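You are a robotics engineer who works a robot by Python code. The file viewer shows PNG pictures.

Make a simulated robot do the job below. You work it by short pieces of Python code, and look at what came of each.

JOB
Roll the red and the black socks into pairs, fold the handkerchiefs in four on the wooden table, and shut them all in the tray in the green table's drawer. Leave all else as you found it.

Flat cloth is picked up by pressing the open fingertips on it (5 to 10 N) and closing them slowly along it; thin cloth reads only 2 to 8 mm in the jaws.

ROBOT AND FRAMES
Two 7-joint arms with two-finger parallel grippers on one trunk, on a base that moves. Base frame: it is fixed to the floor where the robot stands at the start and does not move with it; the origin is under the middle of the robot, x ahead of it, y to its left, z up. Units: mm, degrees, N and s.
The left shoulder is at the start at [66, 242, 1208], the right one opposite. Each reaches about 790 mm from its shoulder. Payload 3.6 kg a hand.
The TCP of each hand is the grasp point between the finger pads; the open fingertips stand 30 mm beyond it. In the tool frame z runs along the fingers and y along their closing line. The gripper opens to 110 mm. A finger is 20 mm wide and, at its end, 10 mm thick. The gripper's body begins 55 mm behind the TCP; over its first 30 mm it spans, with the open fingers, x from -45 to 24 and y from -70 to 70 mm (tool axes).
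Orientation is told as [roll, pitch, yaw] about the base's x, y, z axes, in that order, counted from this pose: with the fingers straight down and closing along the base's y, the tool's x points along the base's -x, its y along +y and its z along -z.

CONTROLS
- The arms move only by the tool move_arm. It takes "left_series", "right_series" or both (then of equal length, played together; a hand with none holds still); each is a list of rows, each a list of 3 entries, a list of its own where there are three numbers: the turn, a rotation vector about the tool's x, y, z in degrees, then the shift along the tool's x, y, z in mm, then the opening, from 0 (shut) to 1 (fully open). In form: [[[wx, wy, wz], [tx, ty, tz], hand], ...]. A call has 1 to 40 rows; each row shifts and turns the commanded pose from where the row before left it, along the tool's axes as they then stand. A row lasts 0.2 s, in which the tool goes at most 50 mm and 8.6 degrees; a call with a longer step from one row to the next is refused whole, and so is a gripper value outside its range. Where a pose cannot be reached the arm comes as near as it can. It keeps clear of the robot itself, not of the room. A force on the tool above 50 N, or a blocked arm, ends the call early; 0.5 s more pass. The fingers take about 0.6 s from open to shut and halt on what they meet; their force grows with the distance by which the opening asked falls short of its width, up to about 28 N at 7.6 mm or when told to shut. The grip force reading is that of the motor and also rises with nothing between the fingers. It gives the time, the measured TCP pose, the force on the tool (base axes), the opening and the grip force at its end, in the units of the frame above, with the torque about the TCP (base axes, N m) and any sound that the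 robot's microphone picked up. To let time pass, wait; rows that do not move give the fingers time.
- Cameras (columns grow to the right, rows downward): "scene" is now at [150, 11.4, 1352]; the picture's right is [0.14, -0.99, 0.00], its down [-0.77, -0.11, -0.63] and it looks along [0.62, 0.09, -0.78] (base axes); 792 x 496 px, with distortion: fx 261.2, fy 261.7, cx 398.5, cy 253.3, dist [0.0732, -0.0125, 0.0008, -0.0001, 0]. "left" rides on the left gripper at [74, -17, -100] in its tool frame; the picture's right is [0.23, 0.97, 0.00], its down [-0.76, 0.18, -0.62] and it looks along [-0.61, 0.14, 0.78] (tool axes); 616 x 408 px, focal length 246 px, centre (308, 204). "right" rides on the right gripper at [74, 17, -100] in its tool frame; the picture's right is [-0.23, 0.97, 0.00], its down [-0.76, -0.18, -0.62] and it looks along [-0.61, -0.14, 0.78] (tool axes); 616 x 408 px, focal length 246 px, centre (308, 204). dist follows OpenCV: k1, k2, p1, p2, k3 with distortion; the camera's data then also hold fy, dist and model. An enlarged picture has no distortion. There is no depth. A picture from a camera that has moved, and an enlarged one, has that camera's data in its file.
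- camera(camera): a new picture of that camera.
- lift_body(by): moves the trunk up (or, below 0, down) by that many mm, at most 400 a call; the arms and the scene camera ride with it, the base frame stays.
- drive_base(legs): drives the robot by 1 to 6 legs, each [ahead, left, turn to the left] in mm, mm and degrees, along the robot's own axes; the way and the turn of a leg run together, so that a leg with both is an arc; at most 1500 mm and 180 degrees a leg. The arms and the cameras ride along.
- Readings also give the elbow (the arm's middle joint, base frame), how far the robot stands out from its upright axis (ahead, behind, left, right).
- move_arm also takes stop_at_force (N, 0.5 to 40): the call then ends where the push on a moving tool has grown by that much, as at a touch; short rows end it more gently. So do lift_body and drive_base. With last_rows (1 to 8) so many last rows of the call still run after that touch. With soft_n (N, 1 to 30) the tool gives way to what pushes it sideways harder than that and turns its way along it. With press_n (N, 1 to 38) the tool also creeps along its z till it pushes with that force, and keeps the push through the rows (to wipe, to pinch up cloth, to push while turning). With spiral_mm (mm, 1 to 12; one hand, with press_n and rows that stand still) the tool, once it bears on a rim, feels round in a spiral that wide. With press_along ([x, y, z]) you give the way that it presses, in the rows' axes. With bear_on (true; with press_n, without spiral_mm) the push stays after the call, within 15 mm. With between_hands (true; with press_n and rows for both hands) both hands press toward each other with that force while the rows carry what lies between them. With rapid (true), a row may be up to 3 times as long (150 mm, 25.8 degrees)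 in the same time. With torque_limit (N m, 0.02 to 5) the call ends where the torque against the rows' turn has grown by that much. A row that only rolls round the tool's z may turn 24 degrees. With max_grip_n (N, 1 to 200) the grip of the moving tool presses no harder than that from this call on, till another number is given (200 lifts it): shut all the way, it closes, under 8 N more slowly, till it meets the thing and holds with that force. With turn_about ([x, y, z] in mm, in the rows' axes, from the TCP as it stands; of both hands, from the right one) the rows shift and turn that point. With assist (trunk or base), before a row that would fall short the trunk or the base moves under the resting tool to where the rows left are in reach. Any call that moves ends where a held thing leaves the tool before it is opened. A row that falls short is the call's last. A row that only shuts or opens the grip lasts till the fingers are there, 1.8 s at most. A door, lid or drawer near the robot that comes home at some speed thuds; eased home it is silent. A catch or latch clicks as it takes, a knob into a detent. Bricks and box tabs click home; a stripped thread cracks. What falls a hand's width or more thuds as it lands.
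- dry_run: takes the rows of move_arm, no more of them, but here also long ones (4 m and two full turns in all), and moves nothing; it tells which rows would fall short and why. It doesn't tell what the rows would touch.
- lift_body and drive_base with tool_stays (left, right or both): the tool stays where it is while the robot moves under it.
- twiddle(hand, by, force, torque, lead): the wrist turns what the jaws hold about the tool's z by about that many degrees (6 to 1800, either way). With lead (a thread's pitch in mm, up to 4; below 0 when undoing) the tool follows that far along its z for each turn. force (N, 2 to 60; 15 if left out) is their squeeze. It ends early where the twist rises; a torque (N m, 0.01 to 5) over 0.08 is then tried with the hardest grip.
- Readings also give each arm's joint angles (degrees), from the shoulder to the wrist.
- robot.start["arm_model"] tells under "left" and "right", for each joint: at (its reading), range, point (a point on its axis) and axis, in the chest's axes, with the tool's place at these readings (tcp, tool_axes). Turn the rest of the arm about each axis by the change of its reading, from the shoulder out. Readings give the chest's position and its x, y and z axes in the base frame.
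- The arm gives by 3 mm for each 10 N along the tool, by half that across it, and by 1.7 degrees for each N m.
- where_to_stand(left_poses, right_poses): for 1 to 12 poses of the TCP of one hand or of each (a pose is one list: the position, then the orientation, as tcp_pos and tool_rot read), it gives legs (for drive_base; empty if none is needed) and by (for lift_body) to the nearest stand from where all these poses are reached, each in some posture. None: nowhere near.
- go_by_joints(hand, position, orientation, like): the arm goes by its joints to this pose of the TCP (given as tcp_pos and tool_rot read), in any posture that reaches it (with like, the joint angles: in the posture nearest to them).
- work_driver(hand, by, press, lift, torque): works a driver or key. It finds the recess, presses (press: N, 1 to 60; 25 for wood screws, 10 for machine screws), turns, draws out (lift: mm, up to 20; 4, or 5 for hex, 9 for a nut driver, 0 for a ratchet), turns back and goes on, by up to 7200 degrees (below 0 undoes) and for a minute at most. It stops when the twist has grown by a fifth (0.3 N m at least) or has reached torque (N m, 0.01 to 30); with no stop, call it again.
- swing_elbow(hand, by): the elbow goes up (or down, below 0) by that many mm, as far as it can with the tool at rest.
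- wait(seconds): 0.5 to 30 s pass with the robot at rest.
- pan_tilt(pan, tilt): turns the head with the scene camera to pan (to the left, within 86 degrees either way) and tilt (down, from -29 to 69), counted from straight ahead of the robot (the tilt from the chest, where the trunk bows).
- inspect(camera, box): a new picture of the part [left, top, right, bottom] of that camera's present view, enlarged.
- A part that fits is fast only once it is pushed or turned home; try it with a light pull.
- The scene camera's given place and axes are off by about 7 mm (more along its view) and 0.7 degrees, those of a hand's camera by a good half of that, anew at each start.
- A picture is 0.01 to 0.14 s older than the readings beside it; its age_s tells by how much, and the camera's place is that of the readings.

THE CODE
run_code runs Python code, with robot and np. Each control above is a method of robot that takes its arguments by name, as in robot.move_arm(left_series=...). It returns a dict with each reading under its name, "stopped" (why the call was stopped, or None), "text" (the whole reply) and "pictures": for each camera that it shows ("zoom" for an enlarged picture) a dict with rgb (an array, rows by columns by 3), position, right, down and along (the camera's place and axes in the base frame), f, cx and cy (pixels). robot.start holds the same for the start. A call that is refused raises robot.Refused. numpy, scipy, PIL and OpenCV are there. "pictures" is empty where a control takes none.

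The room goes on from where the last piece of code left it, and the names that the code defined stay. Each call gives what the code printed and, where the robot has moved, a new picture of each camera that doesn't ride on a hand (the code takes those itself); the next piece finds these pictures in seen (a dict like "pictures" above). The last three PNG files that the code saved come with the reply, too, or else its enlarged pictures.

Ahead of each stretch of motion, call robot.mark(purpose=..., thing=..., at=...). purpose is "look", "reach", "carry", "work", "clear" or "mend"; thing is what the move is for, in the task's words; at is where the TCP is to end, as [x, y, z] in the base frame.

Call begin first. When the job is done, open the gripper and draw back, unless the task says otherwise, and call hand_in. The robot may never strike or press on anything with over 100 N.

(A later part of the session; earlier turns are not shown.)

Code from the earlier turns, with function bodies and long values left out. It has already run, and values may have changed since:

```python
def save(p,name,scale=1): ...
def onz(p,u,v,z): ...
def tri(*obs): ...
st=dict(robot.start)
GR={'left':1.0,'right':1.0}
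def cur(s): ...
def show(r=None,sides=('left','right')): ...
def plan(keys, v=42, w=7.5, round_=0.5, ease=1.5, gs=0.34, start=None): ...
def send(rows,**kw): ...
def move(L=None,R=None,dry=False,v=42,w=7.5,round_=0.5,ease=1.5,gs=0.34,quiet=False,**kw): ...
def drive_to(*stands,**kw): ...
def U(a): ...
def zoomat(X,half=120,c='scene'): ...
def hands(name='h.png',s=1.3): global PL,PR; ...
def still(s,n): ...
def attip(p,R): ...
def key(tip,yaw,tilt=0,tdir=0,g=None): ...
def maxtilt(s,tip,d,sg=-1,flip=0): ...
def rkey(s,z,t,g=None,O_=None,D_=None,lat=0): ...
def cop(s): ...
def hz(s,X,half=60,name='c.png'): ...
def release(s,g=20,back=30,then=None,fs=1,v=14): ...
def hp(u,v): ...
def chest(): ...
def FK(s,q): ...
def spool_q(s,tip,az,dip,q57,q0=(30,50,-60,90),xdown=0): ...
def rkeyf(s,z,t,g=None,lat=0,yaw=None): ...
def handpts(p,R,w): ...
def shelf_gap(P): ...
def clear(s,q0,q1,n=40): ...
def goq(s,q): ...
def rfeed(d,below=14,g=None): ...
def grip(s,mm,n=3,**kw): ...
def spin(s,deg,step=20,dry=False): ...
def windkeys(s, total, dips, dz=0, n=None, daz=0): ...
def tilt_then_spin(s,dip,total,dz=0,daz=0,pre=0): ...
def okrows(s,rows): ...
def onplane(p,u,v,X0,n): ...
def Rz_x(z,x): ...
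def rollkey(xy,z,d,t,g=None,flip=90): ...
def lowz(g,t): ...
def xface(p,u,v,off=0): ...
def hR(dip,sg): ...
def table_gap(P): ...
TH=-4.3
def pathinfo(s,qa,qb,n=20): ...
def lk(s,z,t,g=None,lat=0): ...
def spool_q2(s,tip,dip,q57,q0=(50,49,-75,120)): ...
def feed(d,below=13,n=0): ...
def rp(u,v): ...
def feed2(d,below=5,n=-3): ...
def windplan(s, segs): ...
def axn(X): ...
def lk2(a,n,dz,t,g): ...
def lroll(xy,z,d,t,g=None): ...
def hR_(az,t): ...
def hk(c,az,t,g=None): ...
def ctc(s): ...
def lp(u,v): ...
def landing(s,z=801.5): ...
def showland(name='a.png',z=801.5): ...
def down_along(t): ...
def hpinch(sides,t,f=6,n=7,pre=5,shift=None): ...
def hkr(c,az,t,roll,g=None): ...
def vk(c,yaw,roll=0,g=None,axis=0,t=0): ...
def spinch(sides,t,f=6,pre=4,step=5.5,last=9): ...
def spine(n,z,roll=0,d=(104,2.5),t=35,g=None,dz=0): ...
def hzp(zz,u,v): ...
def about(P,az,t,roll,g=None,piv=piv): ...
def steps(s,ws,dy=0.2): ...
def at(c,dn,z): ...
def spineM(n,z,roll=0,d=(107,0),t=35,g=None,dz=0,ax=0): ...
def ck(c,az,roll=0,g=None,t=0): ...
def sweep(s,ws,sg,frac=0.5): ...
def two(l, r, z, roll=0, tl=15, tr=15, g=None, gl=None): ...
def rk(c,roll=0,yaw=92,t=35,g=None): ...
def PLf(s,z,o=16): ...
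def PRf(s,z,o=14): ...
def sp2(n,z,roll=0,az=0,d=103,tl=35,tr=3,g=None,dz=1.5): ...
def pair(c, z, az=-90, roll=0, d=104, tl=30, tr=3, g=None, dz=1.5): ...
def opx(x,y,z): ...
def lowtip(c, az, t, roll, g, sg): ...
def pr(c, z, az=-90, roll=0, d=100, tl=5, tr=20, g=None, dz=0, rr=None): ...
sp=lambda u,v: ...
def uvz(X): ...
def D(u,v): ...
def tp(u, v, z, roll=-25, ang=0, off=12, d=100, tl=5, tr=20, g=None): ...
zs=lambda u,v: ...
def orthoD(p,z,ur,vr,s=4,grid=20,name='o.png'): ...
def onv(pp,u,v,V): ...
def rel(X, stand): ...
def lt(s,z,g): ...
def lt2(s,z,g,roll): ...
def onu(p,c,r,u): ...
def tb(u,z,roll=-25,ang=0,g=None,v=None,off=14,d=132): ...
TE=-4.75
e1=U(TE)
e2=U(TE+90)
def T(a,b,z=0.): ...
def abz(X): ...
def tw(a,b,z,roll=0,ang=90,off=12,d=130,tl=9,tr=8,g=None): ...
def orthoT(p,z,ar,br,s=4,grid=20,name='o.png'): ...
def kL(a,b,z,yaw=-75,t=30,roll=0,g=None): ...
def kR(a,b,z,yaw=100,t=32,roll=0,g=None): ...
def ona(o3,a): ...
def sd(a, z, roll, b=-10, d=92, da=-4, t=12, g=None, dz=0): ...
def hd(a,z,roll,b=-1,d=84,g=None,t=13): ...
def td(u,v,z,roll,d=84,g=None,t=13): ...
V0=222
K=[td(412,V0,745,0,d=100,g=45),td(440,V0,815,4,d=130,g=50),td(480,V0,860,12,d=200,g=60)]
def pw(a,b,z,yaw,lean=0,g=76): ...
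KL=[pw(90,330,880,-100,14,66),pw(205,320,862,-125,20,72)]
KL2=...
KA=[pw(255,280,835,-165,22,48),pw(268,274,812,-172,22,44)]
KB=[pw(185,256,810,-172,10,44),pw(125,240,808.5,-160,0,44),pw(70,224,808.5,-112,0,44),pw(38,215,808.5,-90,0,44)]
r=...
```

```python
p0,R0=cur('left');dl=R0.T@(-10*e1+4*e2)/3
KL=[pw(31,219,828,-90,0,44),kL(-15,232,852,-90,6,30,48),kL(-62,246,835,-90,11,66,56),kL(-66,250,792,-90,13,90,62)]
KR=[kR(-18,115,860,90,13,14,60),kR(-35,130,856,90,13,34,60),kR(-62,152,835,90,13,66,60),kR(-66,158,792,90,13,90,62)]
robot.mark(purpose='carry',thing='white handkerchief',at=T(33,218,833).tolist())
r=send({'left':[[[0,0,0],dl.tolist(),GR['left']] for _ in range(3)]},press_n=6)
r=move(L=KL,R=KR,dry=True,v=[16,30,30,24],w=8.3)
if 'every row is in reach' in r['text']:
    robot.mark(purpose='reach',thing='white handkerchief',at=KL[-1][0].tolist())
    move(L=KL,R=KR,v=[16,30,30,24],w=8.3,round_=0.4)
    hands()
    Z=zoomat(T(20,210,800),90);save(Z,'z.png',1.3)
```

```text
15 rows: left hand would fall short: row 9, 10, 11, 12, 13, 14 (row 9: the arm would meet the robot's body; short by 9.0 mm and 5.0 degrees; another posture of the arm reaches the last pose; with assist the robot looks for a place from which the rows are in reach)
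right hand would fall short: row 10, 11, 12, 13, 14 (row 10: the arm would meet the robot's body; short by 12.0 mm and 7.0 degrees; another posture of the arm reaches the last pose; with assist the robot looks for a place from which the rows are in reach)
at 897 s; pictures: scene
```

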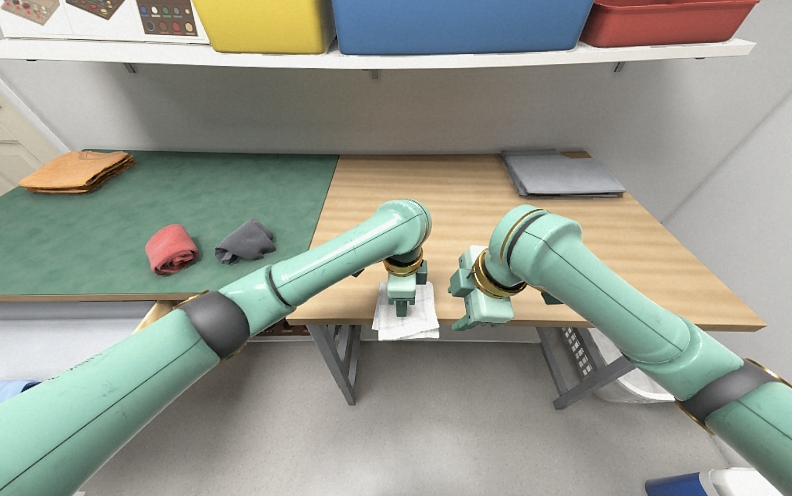

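```python
robot.mark(purpose='reach',thing='white handkerchief',at=kL(-66,250,792,-90,13,90)[0].tolist())
move(L=[pw(31,222,845,-90,8,48)],v=18,quiet=True)
drive_to((*T(-506,204)[:2],TE))
KL=[kL(-45,232,852,-90,8,36,52),kL(-64,246,835,-90,11,66,56),kL(-66,250,792,-90,13,90,62)]
KR=[kR(-68,128,856,90,13,38,60),kR(-66,152,835,90,13,66,60),kR(-66,158,792,90,13,90,62)]
r=move(L=KL,R=KR,dry=True,v=[30,30,24],w=8.3)
if 'every row is in reach' in r['text']:
    move(L=KL,R=KR,v=[30,30,24],w=8.3,round_=0.4)
    hands()
    Z=zoomat(T(20,210,800),90);save(Z,'z.png',1.3)
```

```text
L [506.8, -635.7, 873.3] [8.0, -0.1, -94.6] F [-0.4, -0.1, -0.4] w 47.8 g 0.0 q [68, 10, -66, 99, 103, -137, 36] el [413, -364, 979]
R [452.6, -743.5, 888.9] [-12.2, -12.6, 88.5] F [0.3, -0.1, 0.4] w 58.5 g 0.2 q [50, 29, -47, 126, 101, -134, 26] el [286, -1004, 932]
t 899.6 stopped None []
[32.8, -607.7, -4.8] [103.7, -611.3, 1141.0]
12 rows: every row is in reach
L [449.6, -586.1, 791.4] [90.1, 0.0, -107.7] F [-0.6, -0.8, -0.3] w 62.2 g 0.1 q [48, 28, -108, 108, -30, -104, 50] el [318, -264, 900]
R [441.0, -691.7, 791.7] [-89.8, 0.1, 98.1] F [0.2, 0.2, 0.5] w 61.5 g 0.1 q [29, 30, -85, 108, -49, -83, 33] el [183, -990, 866]
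t 902.8 stopped None ["left joints allow a turn about the tool's z of: [280.0, -150.0]", "right joints allow a turn about the tool's z of: [150.0, -280.0]"]
at 903 s; pictures: scene, h.png, z.png
```

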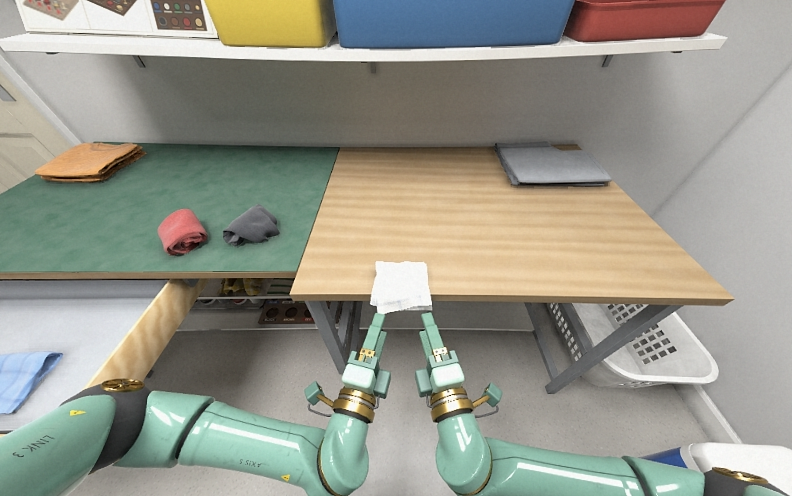

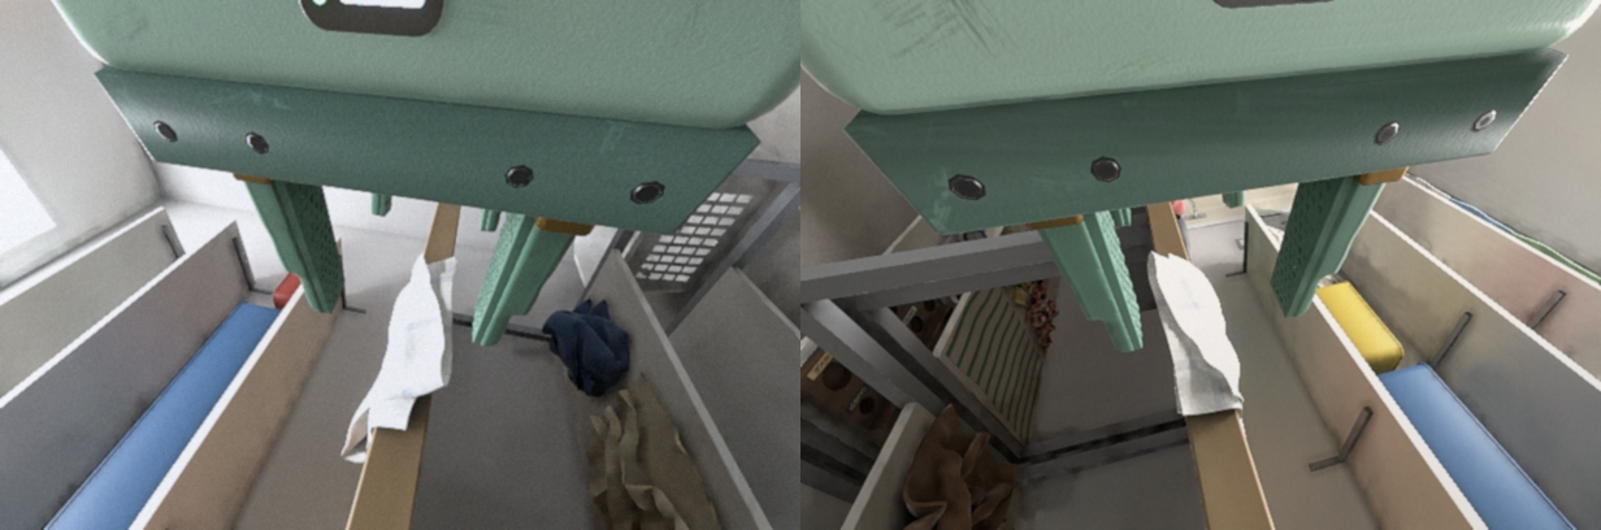

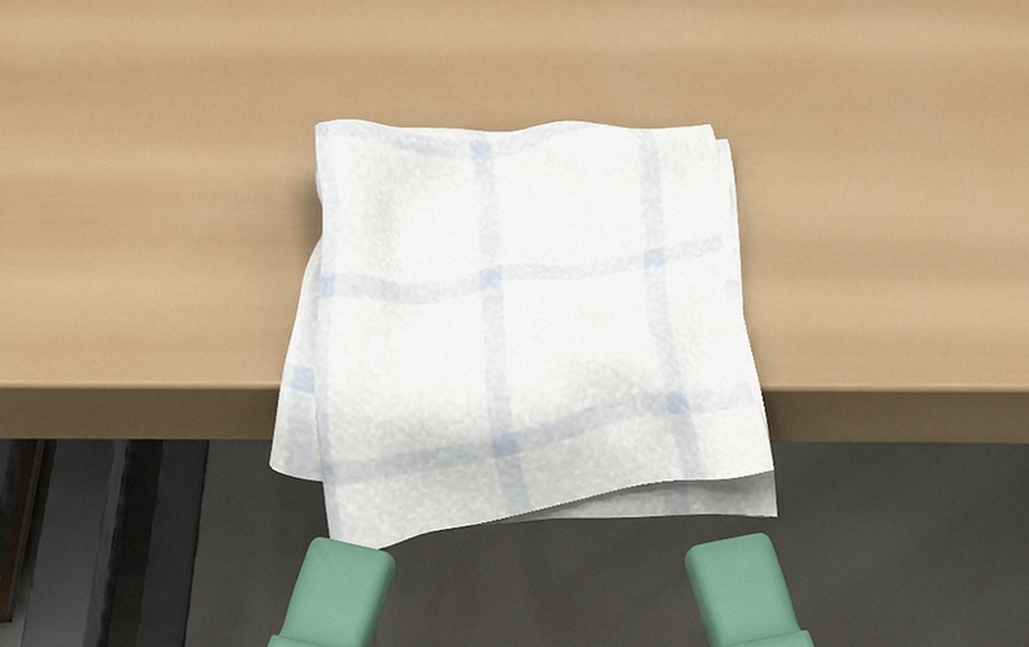

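```python
for nm,h_,s_ in (('bottom loop',lp(406,429),(271,466)),('inner corner',rp(1181,415),(777,516)),('outer top corner',rp(1228,385),(773,470)),('top loop',lp(441,388),(335,552))):
    X,e=tri(h_,(Z,s_[0]/1.3,s_[1]/1.3));print(nm,abz(X),e)
print(abz(onz(Z,100/1.3,388/1.3,800.5)),abz(onz(Z,900/1.3,389/1.3,800.5)))
KL=[kL(-6,247,786,-90,13,90,66)];KR=[kR(-6,160,786,90,13,90,66)]
r=move(L=KL,R=KR,dry=True,v=14)
```

```text
bottom loop [-12.3 278.1 779.8] [1.4, 1.4]
inner corner [-22.5 137.3 771.8] [0.9, 0.9]
outer top corner [-25.1 142.7 797.3] [1.3, 1.3]
top loop [-29.6 261.3 766.1] [2.9, 2.9]
[ -1.8 322.5 800.5] [ -0.7 105.7 800.5]
6 rows: every row is in reach
at 903 s; pictures: scene
```

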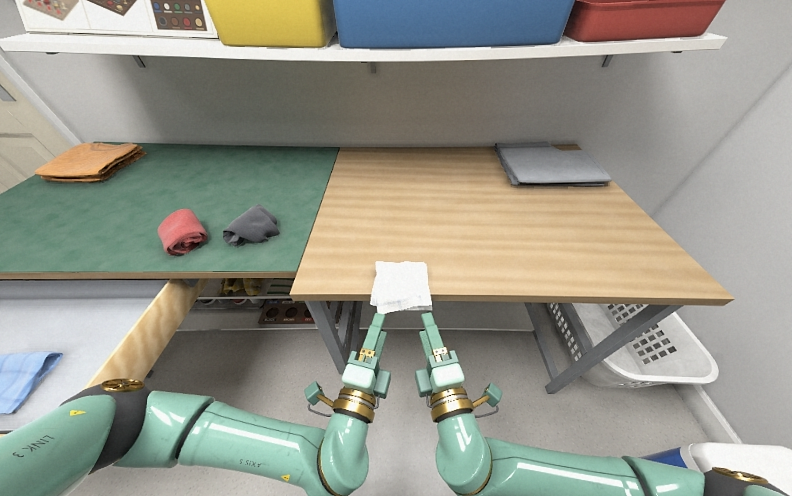

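```python
KL=[kL(-5.5,246,786,-90,13,90,66)];KR=[kR(-5.5,158,786,90,13,90,66)]
move(L=KL,R=KR,v=16,quiet=True)
Zl=hz('left',T(-10,250,785),45,'l.png');Zr=hz('right',T(-10,152,785),45,'r.png');show()
```

```text
L [509.0, -595.7, 785.9] [90.2, -0.1, -107.6] F [-0.4, -1.0, -0.7] w 65.2 g 0.1 q [53, 25, -106, 100, -28, -96, 51] el [343, -279, 914]
R [500.6, -696.6, 786.3] [-89.9, 0.1, 98.1] F [0.1, 0.2, 0.4] w 64.5 g 0.1 q [34, 28, -82, 101, -47, -76, 34] el [212, -981, 872]
t 904.3 stopped None ["left joints allow a turn about the tool's z of: [270.0, -150.0]", "right joints allow a turn about the tool's z of: [150.0, -270.0]"]
at 904 s; pictures: scene, l.png, r.png
```

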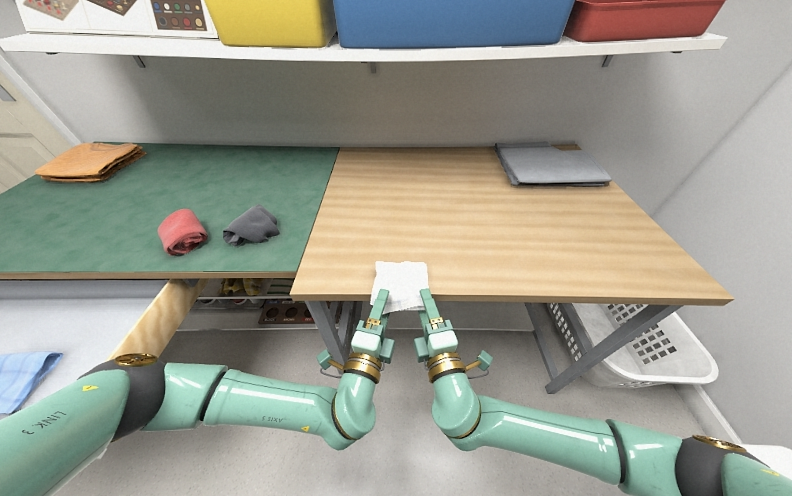

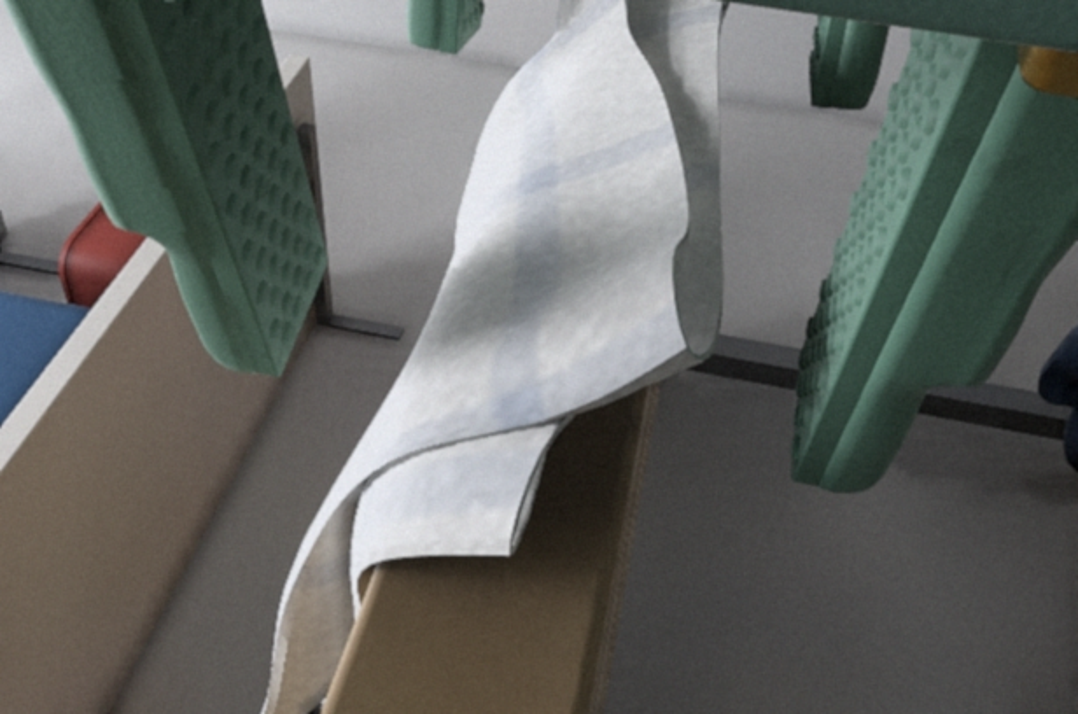

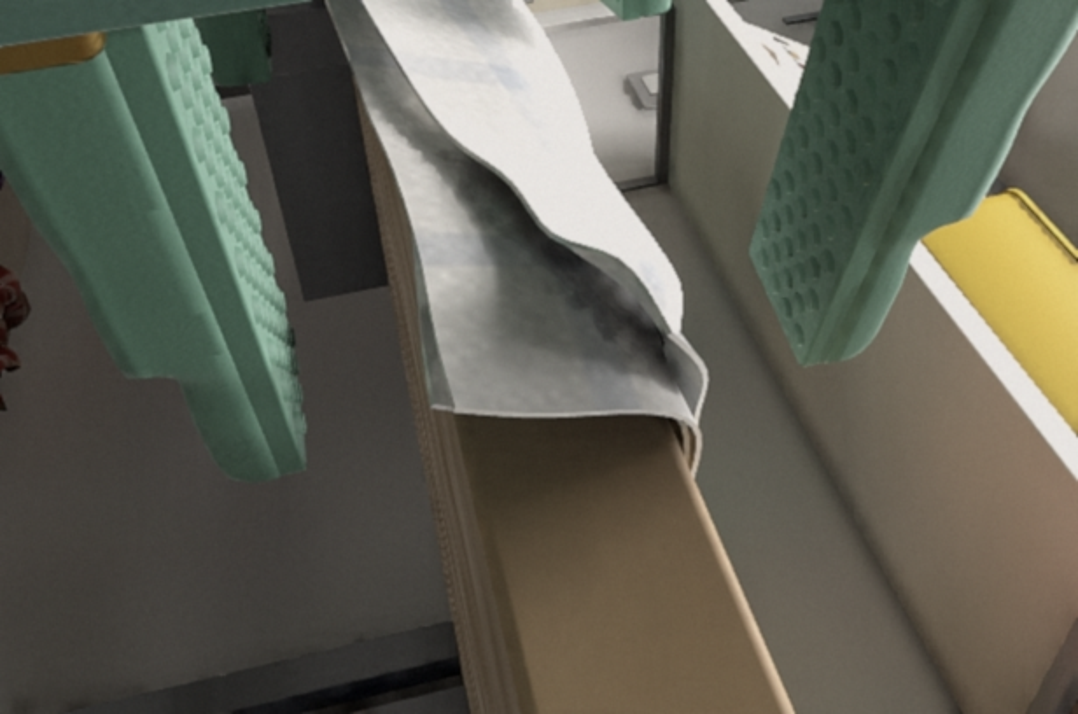

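```python
rows,poses=plan({'right':[kR(-5.5,158,789,90,13,90,44),kR(-5.5,158,796,90,13,90,30),kR(-7,158,803,90,13,90,14),kR(-7.5,158,805,90,13,90,0)]},v=6,gs=0.09,ease=0.5,round_=0.2)
rows['right']+=[[[0,0,0],[0,0,0],0]]
r=send(rows);show(r,('right',))
Zl=hz('left',T(-10,250,790),45,'l.png');Zr=hz('right',T(-10,152,800),40,'r.png')
Z=zoomat(T(10,205,800),80);save(Z,'z.png',1.3)
```

```text
R [498.0, -696.6, 805.0] [-90.0, -0.3, 98.7] F [-0.1, 0.3, 0.2] w 8.8 g 23.7 q [36, 29, -83, 105, -45, -77, 32] el [216, -989, 878]
t 906.5 stopped None ["right joints allow a turn about the tool's z of: [160.0, -270.0]"]
at 907 s; pictures: scene, l.png, r.png, z.png
```

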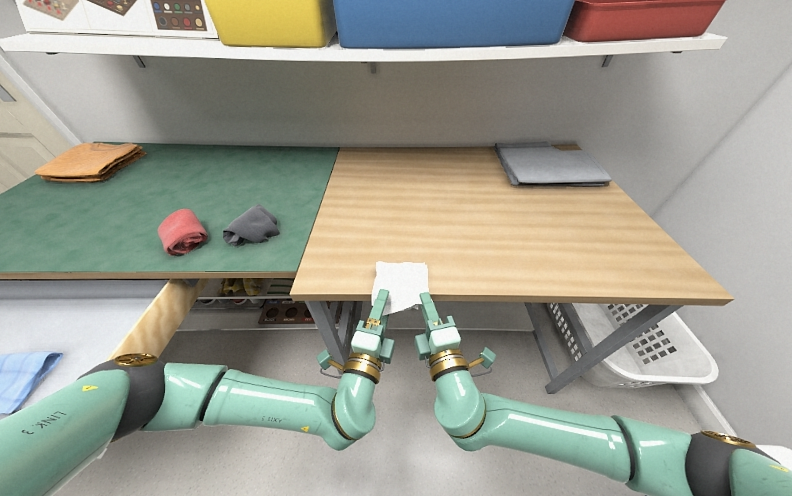

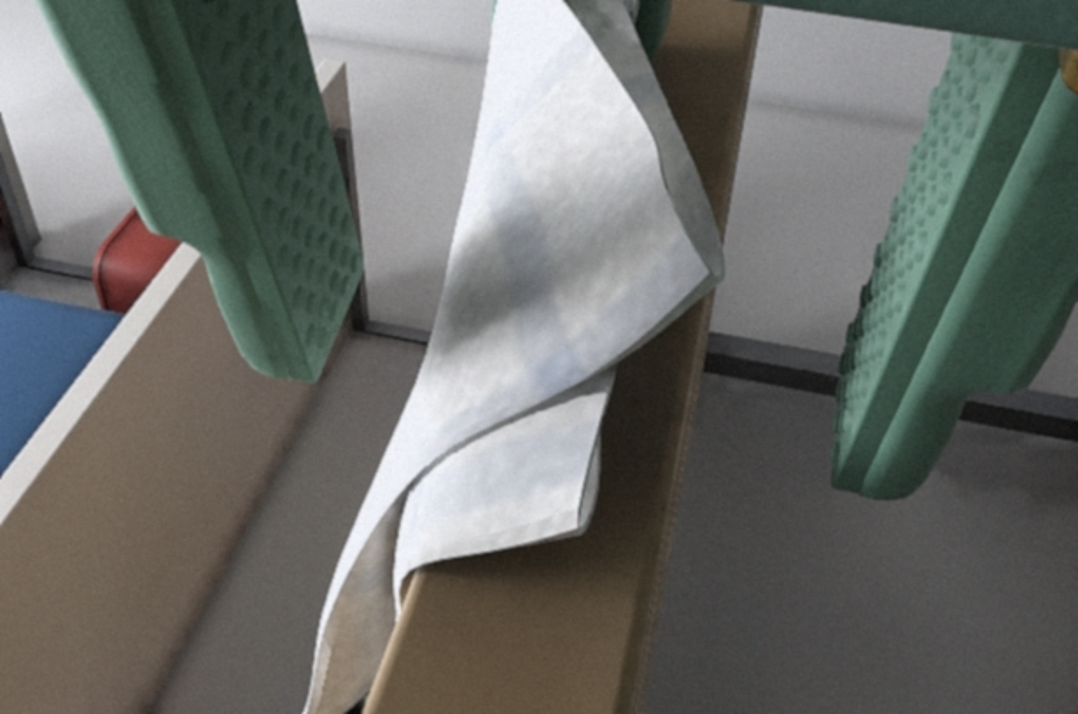

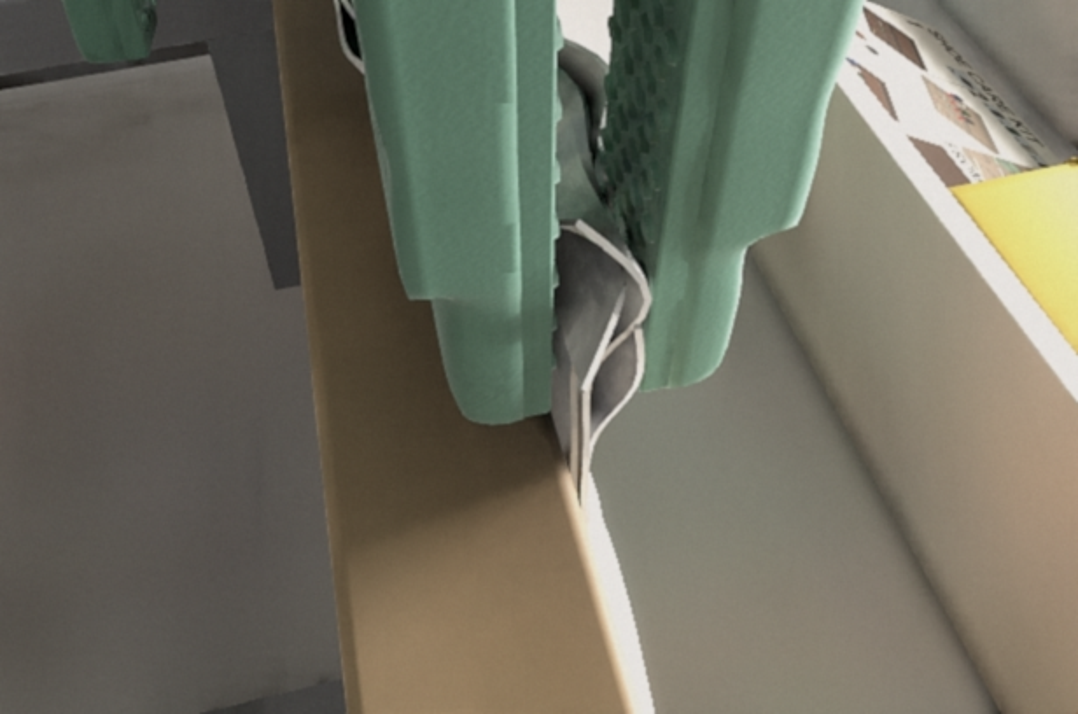

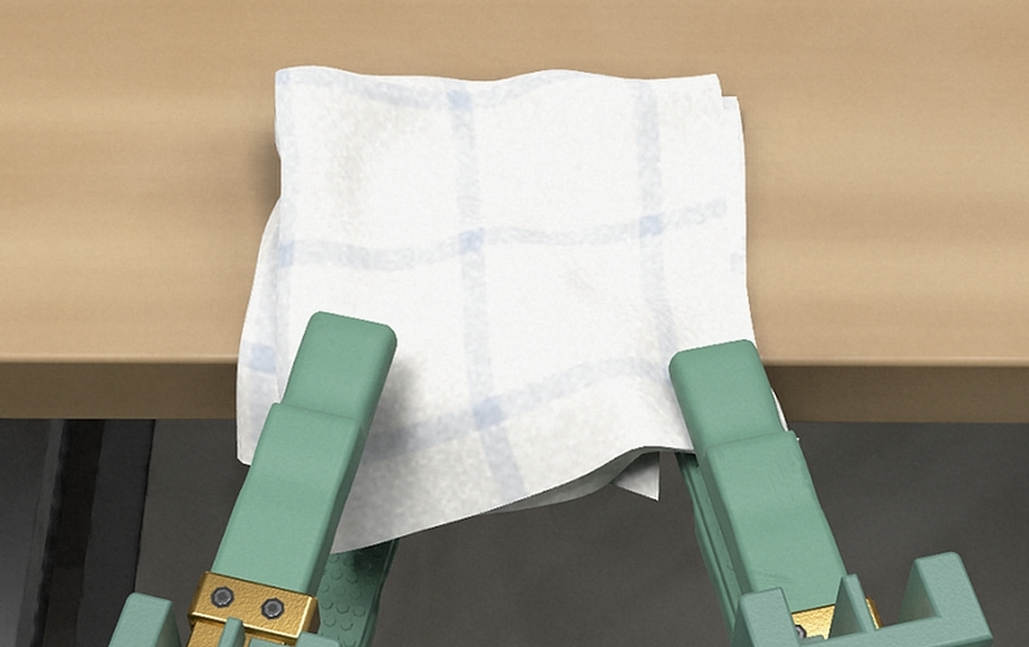

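```python
rows,poses=plan({'left':[kL(-5,249,790,-90,13,90,44),kL(-6.5,249,797,-90,13,90,30),kL(-10,249,803,-90,13,90,14),kL(-10.5,249,805,-90,13,90,0)]},v=6,gs=0.09,ease=0.5,round_=0.2)
rows['left']+=[[[0,0,0],[0,0,0],0]]
r=send(rows);show(r,('left',))
GR['right']=8.8/110
robot.mark(purpose='mend',thing='white handkerchief',at=kR(-8,177,805,90,16,90)[0].tolist())
move(R=[kR(-8,158,810,90,13,90,22),kR(-17,157,810,90,13,90,22),kR(-15,158,792,90,14,90,56)],v=7,gs=0.12,round_=0.2)
Zl=hz('left',T(-10,250,800),40,'l.png');Zr=hz('right',T(-14,165,793),45,'r.png')
Z=zoomat(T(10,205,800),80);save(Z,'z.png',1.3)
```

```text
L [504.8, -591.8, 804.9] [89.6, 0.3, -108.0] F [-0.3, -1.1, -1.0] w 3.0 g 11.2 q [54, 28, -106, 106, -27, -97, 48] el [345, -268, 921]
t 913.5 stopped None ["left joints allow a turn about the tool's z of: [270.0, -170.0]"]
R [491.3, -695.9, 791.4] [-90.3, 0.2, 99.1] F [0.0, 0.0, 0.5] w 55.8 g 0.1 q [34, 29, -84, 103, -48, -76, 34] el [210, -987, 874]
t 915.2 stopped None ["right joints allow a turn about the tool's z of: [160.0, -270.0]"]
at 915 s; pictures: scene, l.png, r.png, z.png
```

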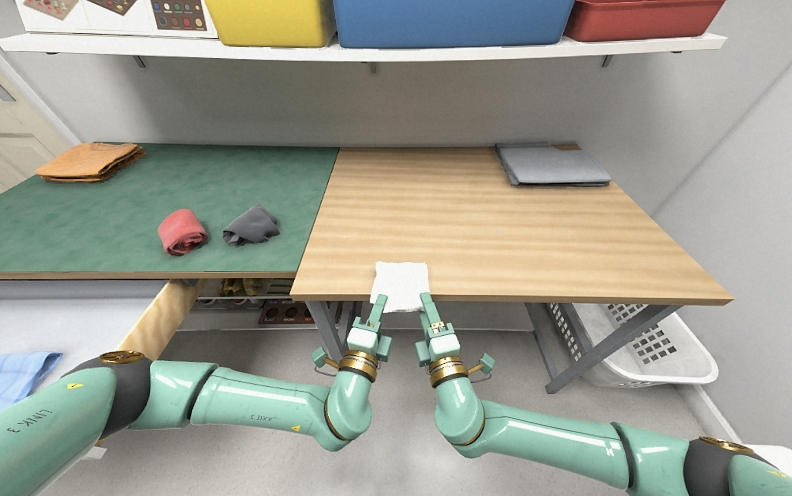

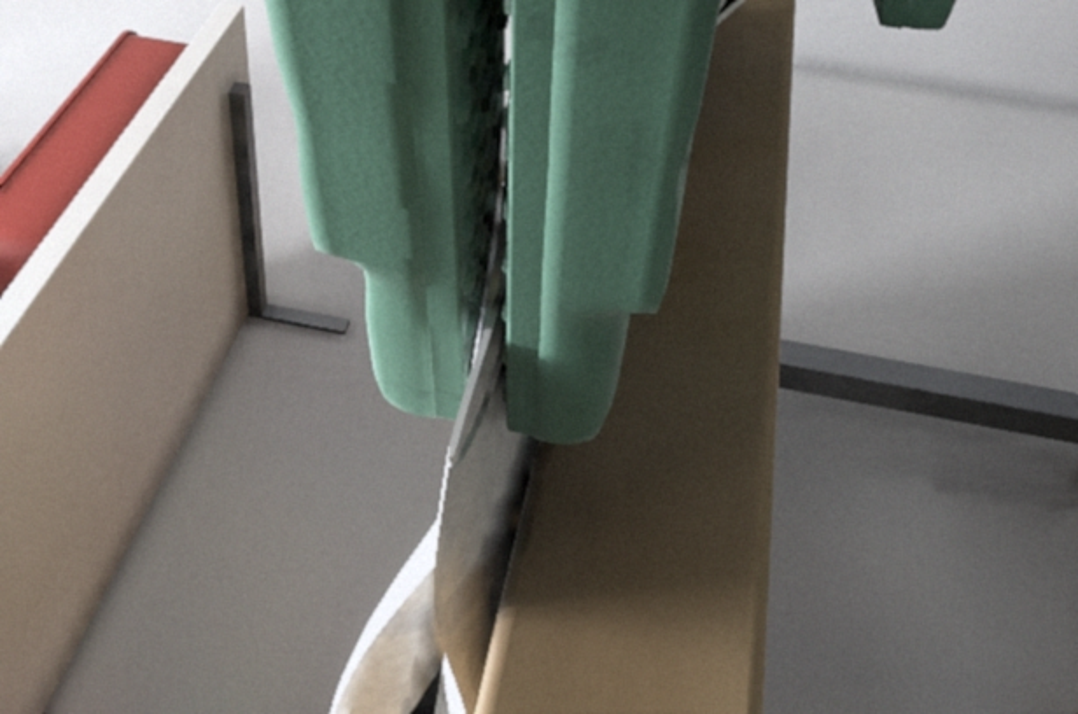

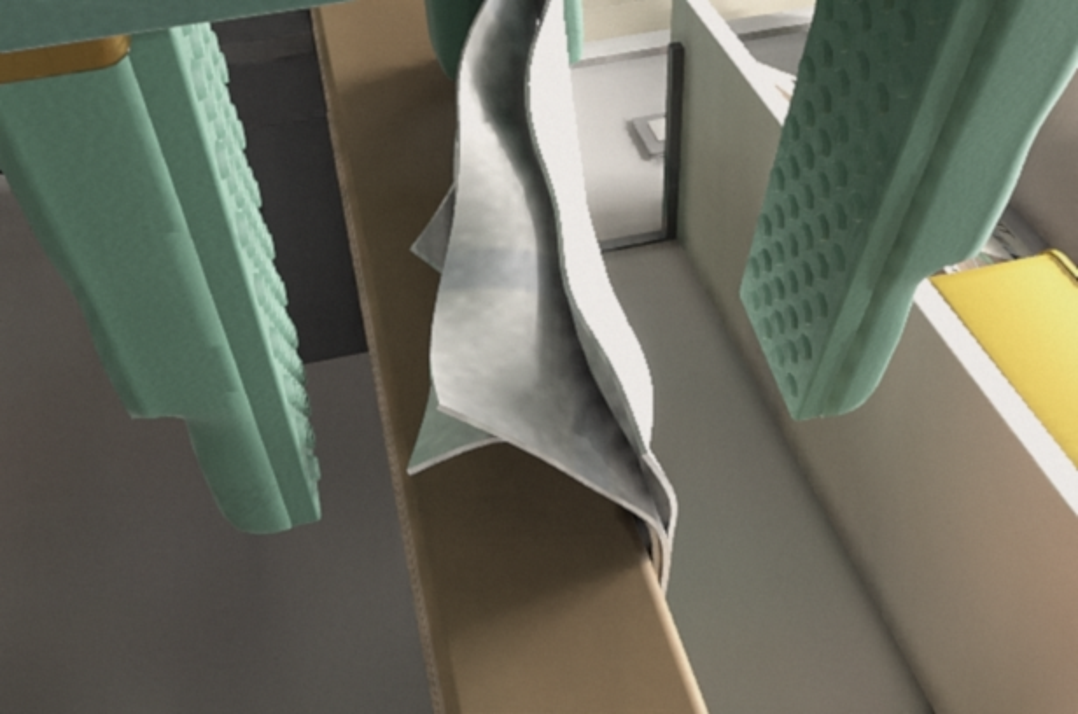

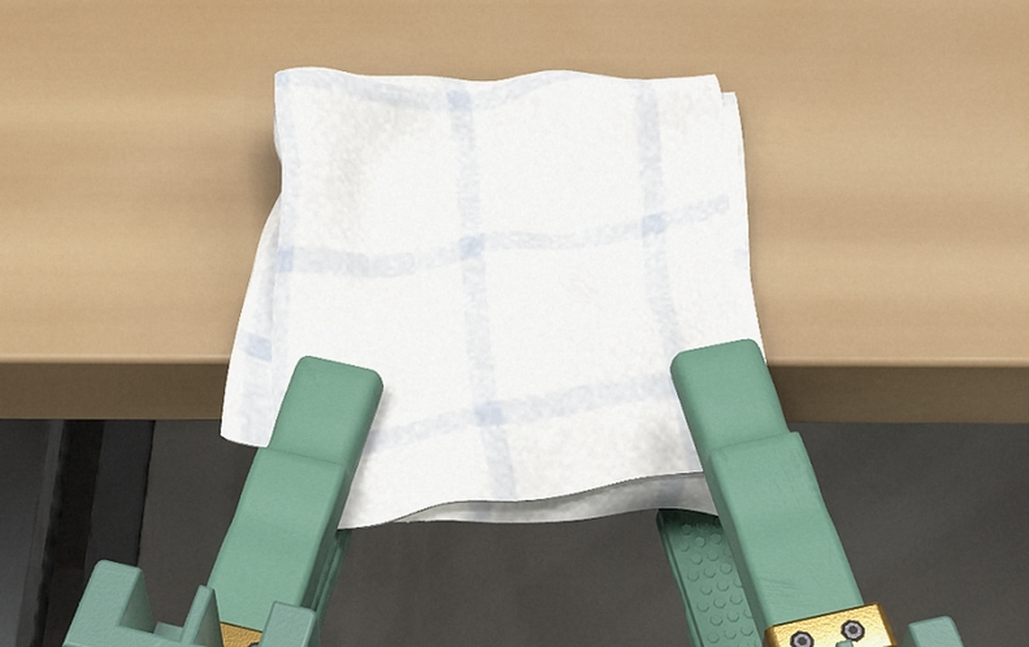

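```python
KR=[kR(-8,177,791,90,16,90,56),kR(-6.5,178,794,90,16,90,42),kR(-9,178,800,90,16,90,26),kR(-12,178,804,90,16,90,12),kR(-12.5,178,805,90,16,90,0)]
r=move(R=KR,dry=True,v=8,gs=0.09)
if 'every row is in reach' in r['text']:
    rows,poses=plan({'right':KR},v=8,gs=0.09,ease=0.5,round_=0.2)
    rows['right']+=[[[0,0,0],[0,0,0],0]]
    r=send(rows);show(r)
    Zr=hz('right',T(-12,165,803),40,'r.png')
    Z=zoomat(T(10,205,800),80);save(Z,'z.png',1.3)
```

```text
10 rows: every row is in reach
L [504.8, -591.8, 804.9] [89.6, 0.3, -108.0] F [-0.3, -1.2, -0.8] w 3.0 g 10.9 q [54, 28, -106, 106, -27, -97, 48] el [345, -268, 921]
R [495.2, -677.8, 805.0] [-89.8, -0.3, 101.2] F [0.0, 0.1, 0.4] w 8.0 g 22.9 q [36, 27, -83, 105, -46, -74, 31] el [218, -981, 874]
t 917.6 stopped None ["right joints allow a turn about the tool's z of: [170.0, -270.0]"]
at 918 s; pictures: scene, r.png, z.png
```

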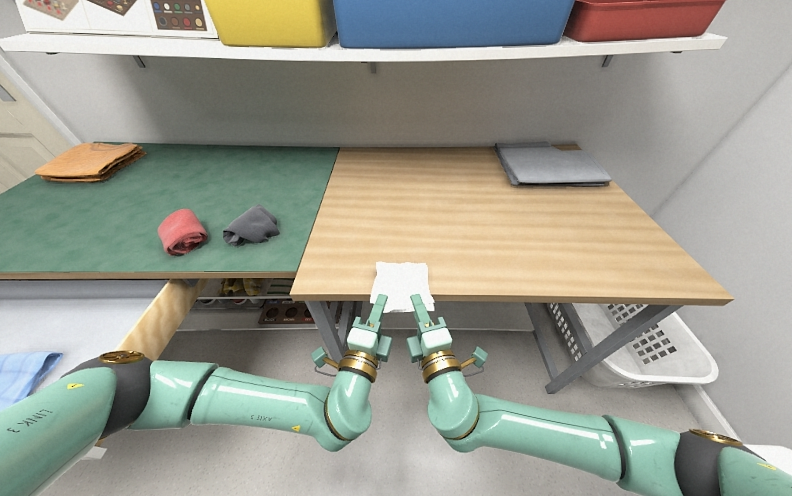

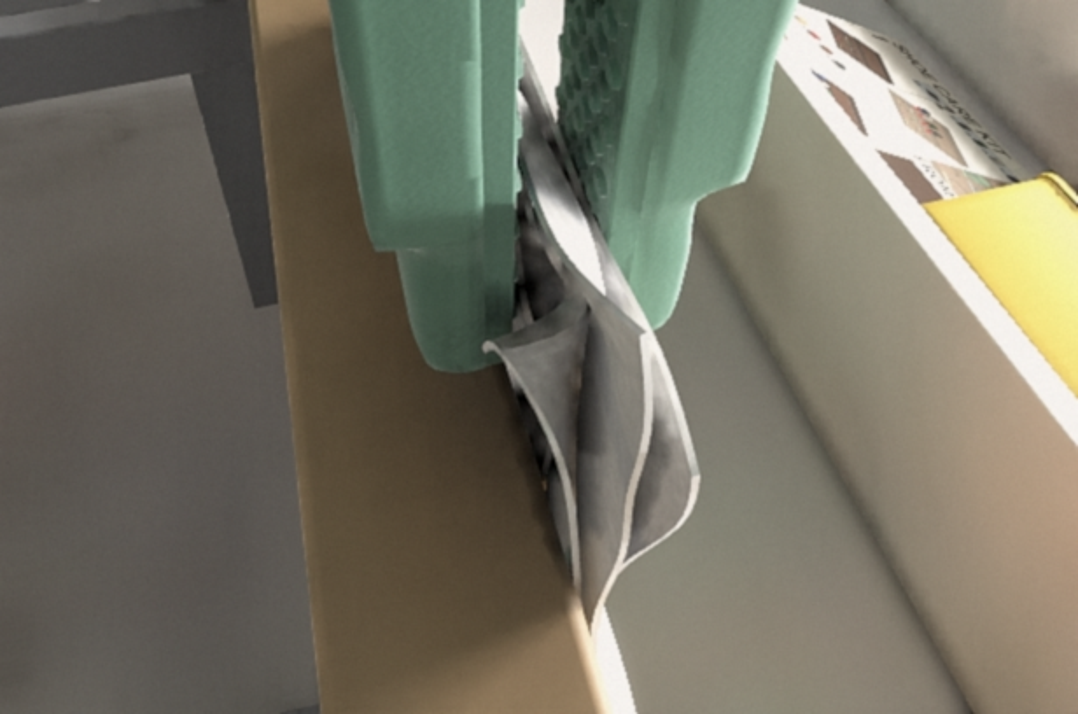

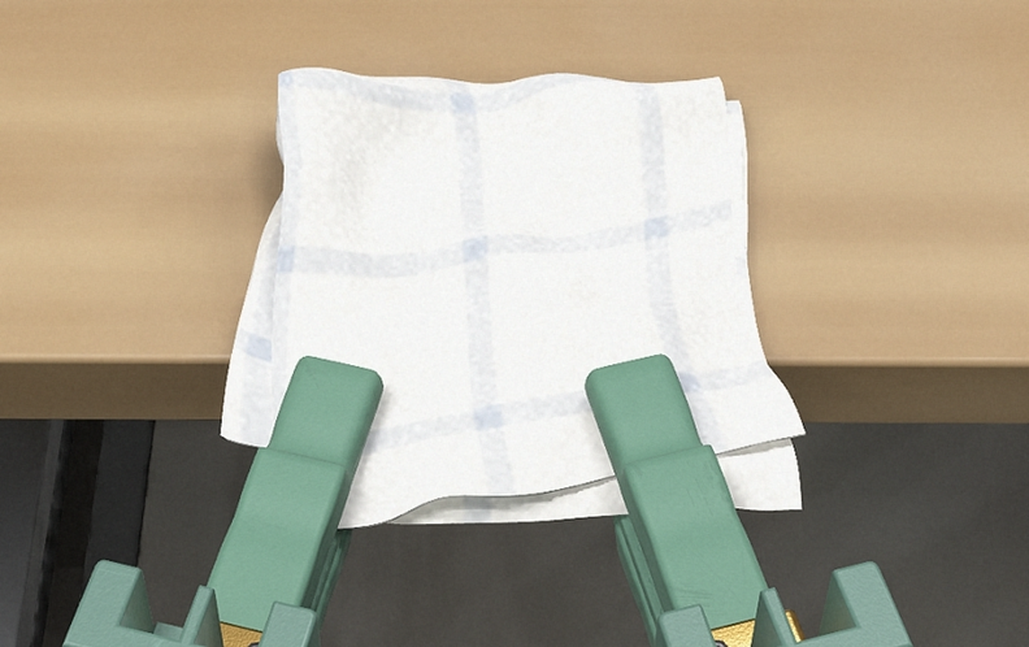

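```python
def hd(a,z,roll,b=213.5,d=71,g=None):
    r_=np.radians(roll)
    return kL(a+np.sin(r_),b+d/2,z-np.cos(r_),-90,13,roll,g),kR(a-np.sin(r_),b-d/2,z+np.cos(r_),90,16,roll,g)
K=[hd(-17,840,78),hd(-24,900,48,b=208),hd(-26,945,20,b=204)]
r=move(L=[k[0] for k in K],R=[k[1] for k in K],dry=True,v=26)
if 'every row is in reach' in r['text']:
    robot.mark(purpose='carry',thing='white handkerchief',at=[float(x) for x in (*D(505,118),975)])
    move(L=[k[0] for k in K],R=[k[1] for k in K],v=[14,24,24],quiet=True)
    if st['left_width']>1 and st['right_width']>1:
        drive_to((*D(42,77),-4.3))
    hands()
    print(uvz(ctc('left')),uvz(ctc('right')))
    Z=zoomat((ctc('left')+ctc('right'))/2-[0,0,45],90);save(Z,'z.png',1.3)
```

```text
11 rows: every row is in reach
L [515.9, 89.0, 971.7] [20.8, -12.6, -98.1] F [-0.3, -0.8, -0.2] w 3.0 g 10.1 q [80, 26, -65, 120, 101, -119, 31] el [430, 406, 1043]
R [510.0, 3.4, 974.0] [-20.9, -14.7, 91.9] F [0.3, 1.1, -0.3] w 3.2 g 9.0 q [65, 18, -48, 120, 104, -140, 34] el [369, -264, 973]
t 925.2 stopped None []
[49.4, 76.3, -3.6] [113.8, 70.2, 1140.6]
[518.6 130.4 942.1] [519.2  40.2 944.4]
at 925 s; pictures: scene, h.png, z.png
```

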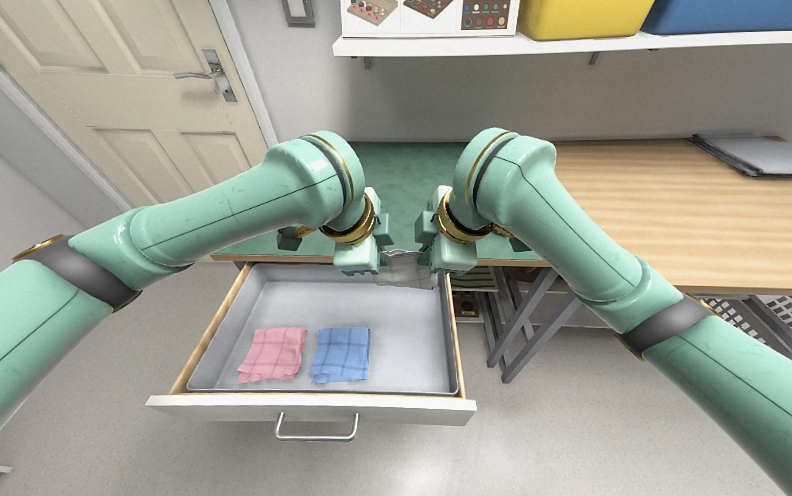

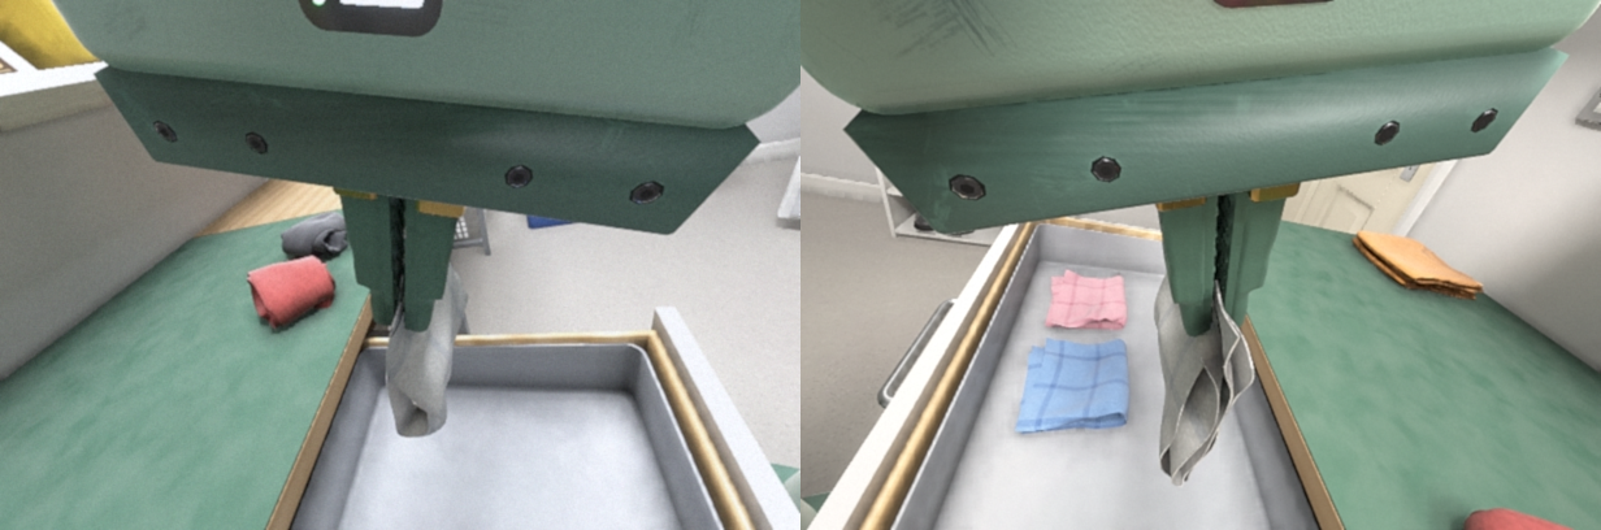

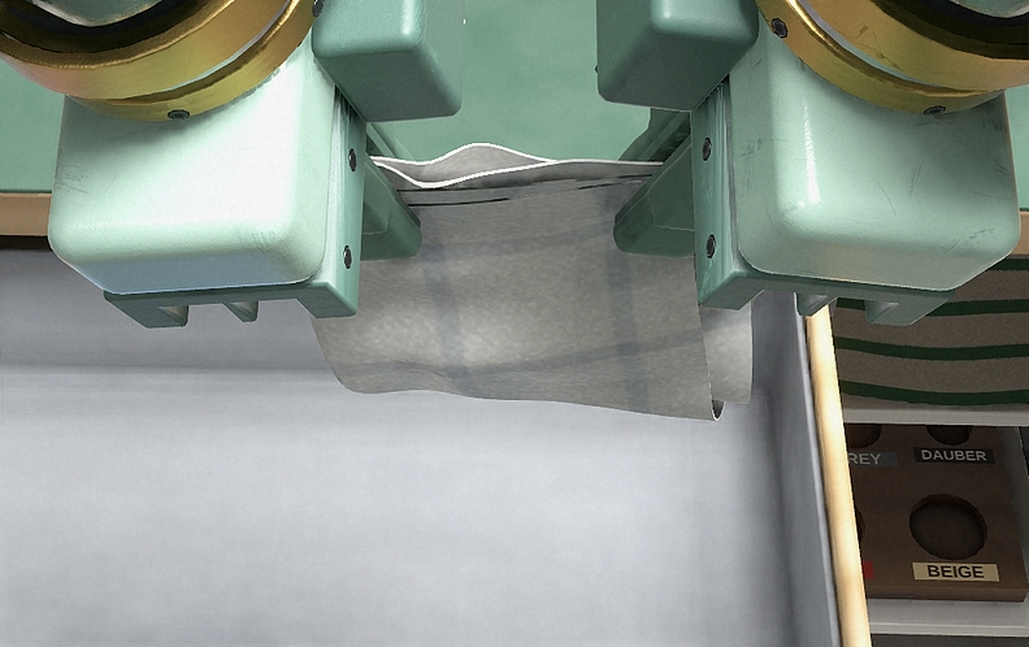

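```python
def td(u,v,z,roll,d=70,g=None,tl=13,tr=15):
    ax=-90+TH;r_=np.radians(roll)
    return vk((*D(u+np.sin(r_),v+d/2),z-np.cos(r_)),ax,roll,g,axis=ax,t=tl),vk((*D(u-np.sin(r_),v-d/2),z+np.cos(r_)),ax+180,roll,g,axis=ax,t=tr)
V0=80
K=[td(565,V0,870,20),td(584,V0,790,20),td(568,V0,758,20),td(534,V0,726,19),td(496,V0,701,17),td(470,V0,690,15)]
for k in K:
    P=handpts(k[1][0],k[1][1],10);Q=np.array([uvz(p) for p in P]);print(round(float(table_gap(P).min())),Q[4:12][np.argmin(Q[4:12,2])].round(),Q[12:][np.argmin(Q[12:,2])].round(),end=' | ')
r=move(L=[k[0] for k in K],R=[k[1] for k in K],dry=True,v=[28,26,18,16,14,12])
if 'every row is in reach' in r['text']:
    robot.mark(purpose='carry',thing='white handkerchief',at=K[-1][0][0].tolist())
    move(L=[k[0] for k in K],R=[k[1] for k in K],v=[28,26,18,16,14,12])
    hands()
    Zl=hz('left',(*D(510,125),672),60,'l.png');Zr=hz('right',(*D(510,30),672),60,'r.png')
```

```text
103 [471.  -0. 918.] [497. -80. 954.] | 53 [490.  -0. 838.] [516. -80. 874.] | 69 [474.  -0. 806.] [500. -80. 842.] | 78 [441.  -0. 775.] [468. -80. 811.] | 110 [405.  -0. 754.] [433. -80. 788.] | 133 [381.  -0. 746.] [410. -80. 779.] | 19 rows: every row is in reach
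L [470.2, 85.6, 717.5] [15.5, -12.3, -97.8] F [-0.2, -0.2, -0.3] w 3.0 g 10.1 q [46, 25, -72, 106, 58, -91, 6] el [330, 404, 900]
R [463.9, 1.5, 718.2] [-15.8, -14.5, 89.6] F [0.4, -0.1, 0.3] w 3.2 g 9.4 q [27, 18, -49, 108, 52, -100, -7] el [217, -253, 851]
t 929.6 stopped None ["left joints allow a turn about the tool's z of: [230.0, -180.0]", "right joints allow a turn about the tool's z of: [90.0, -230.0]"]
at 930 s; pictures: scene, h.png, l.png, r.png
```

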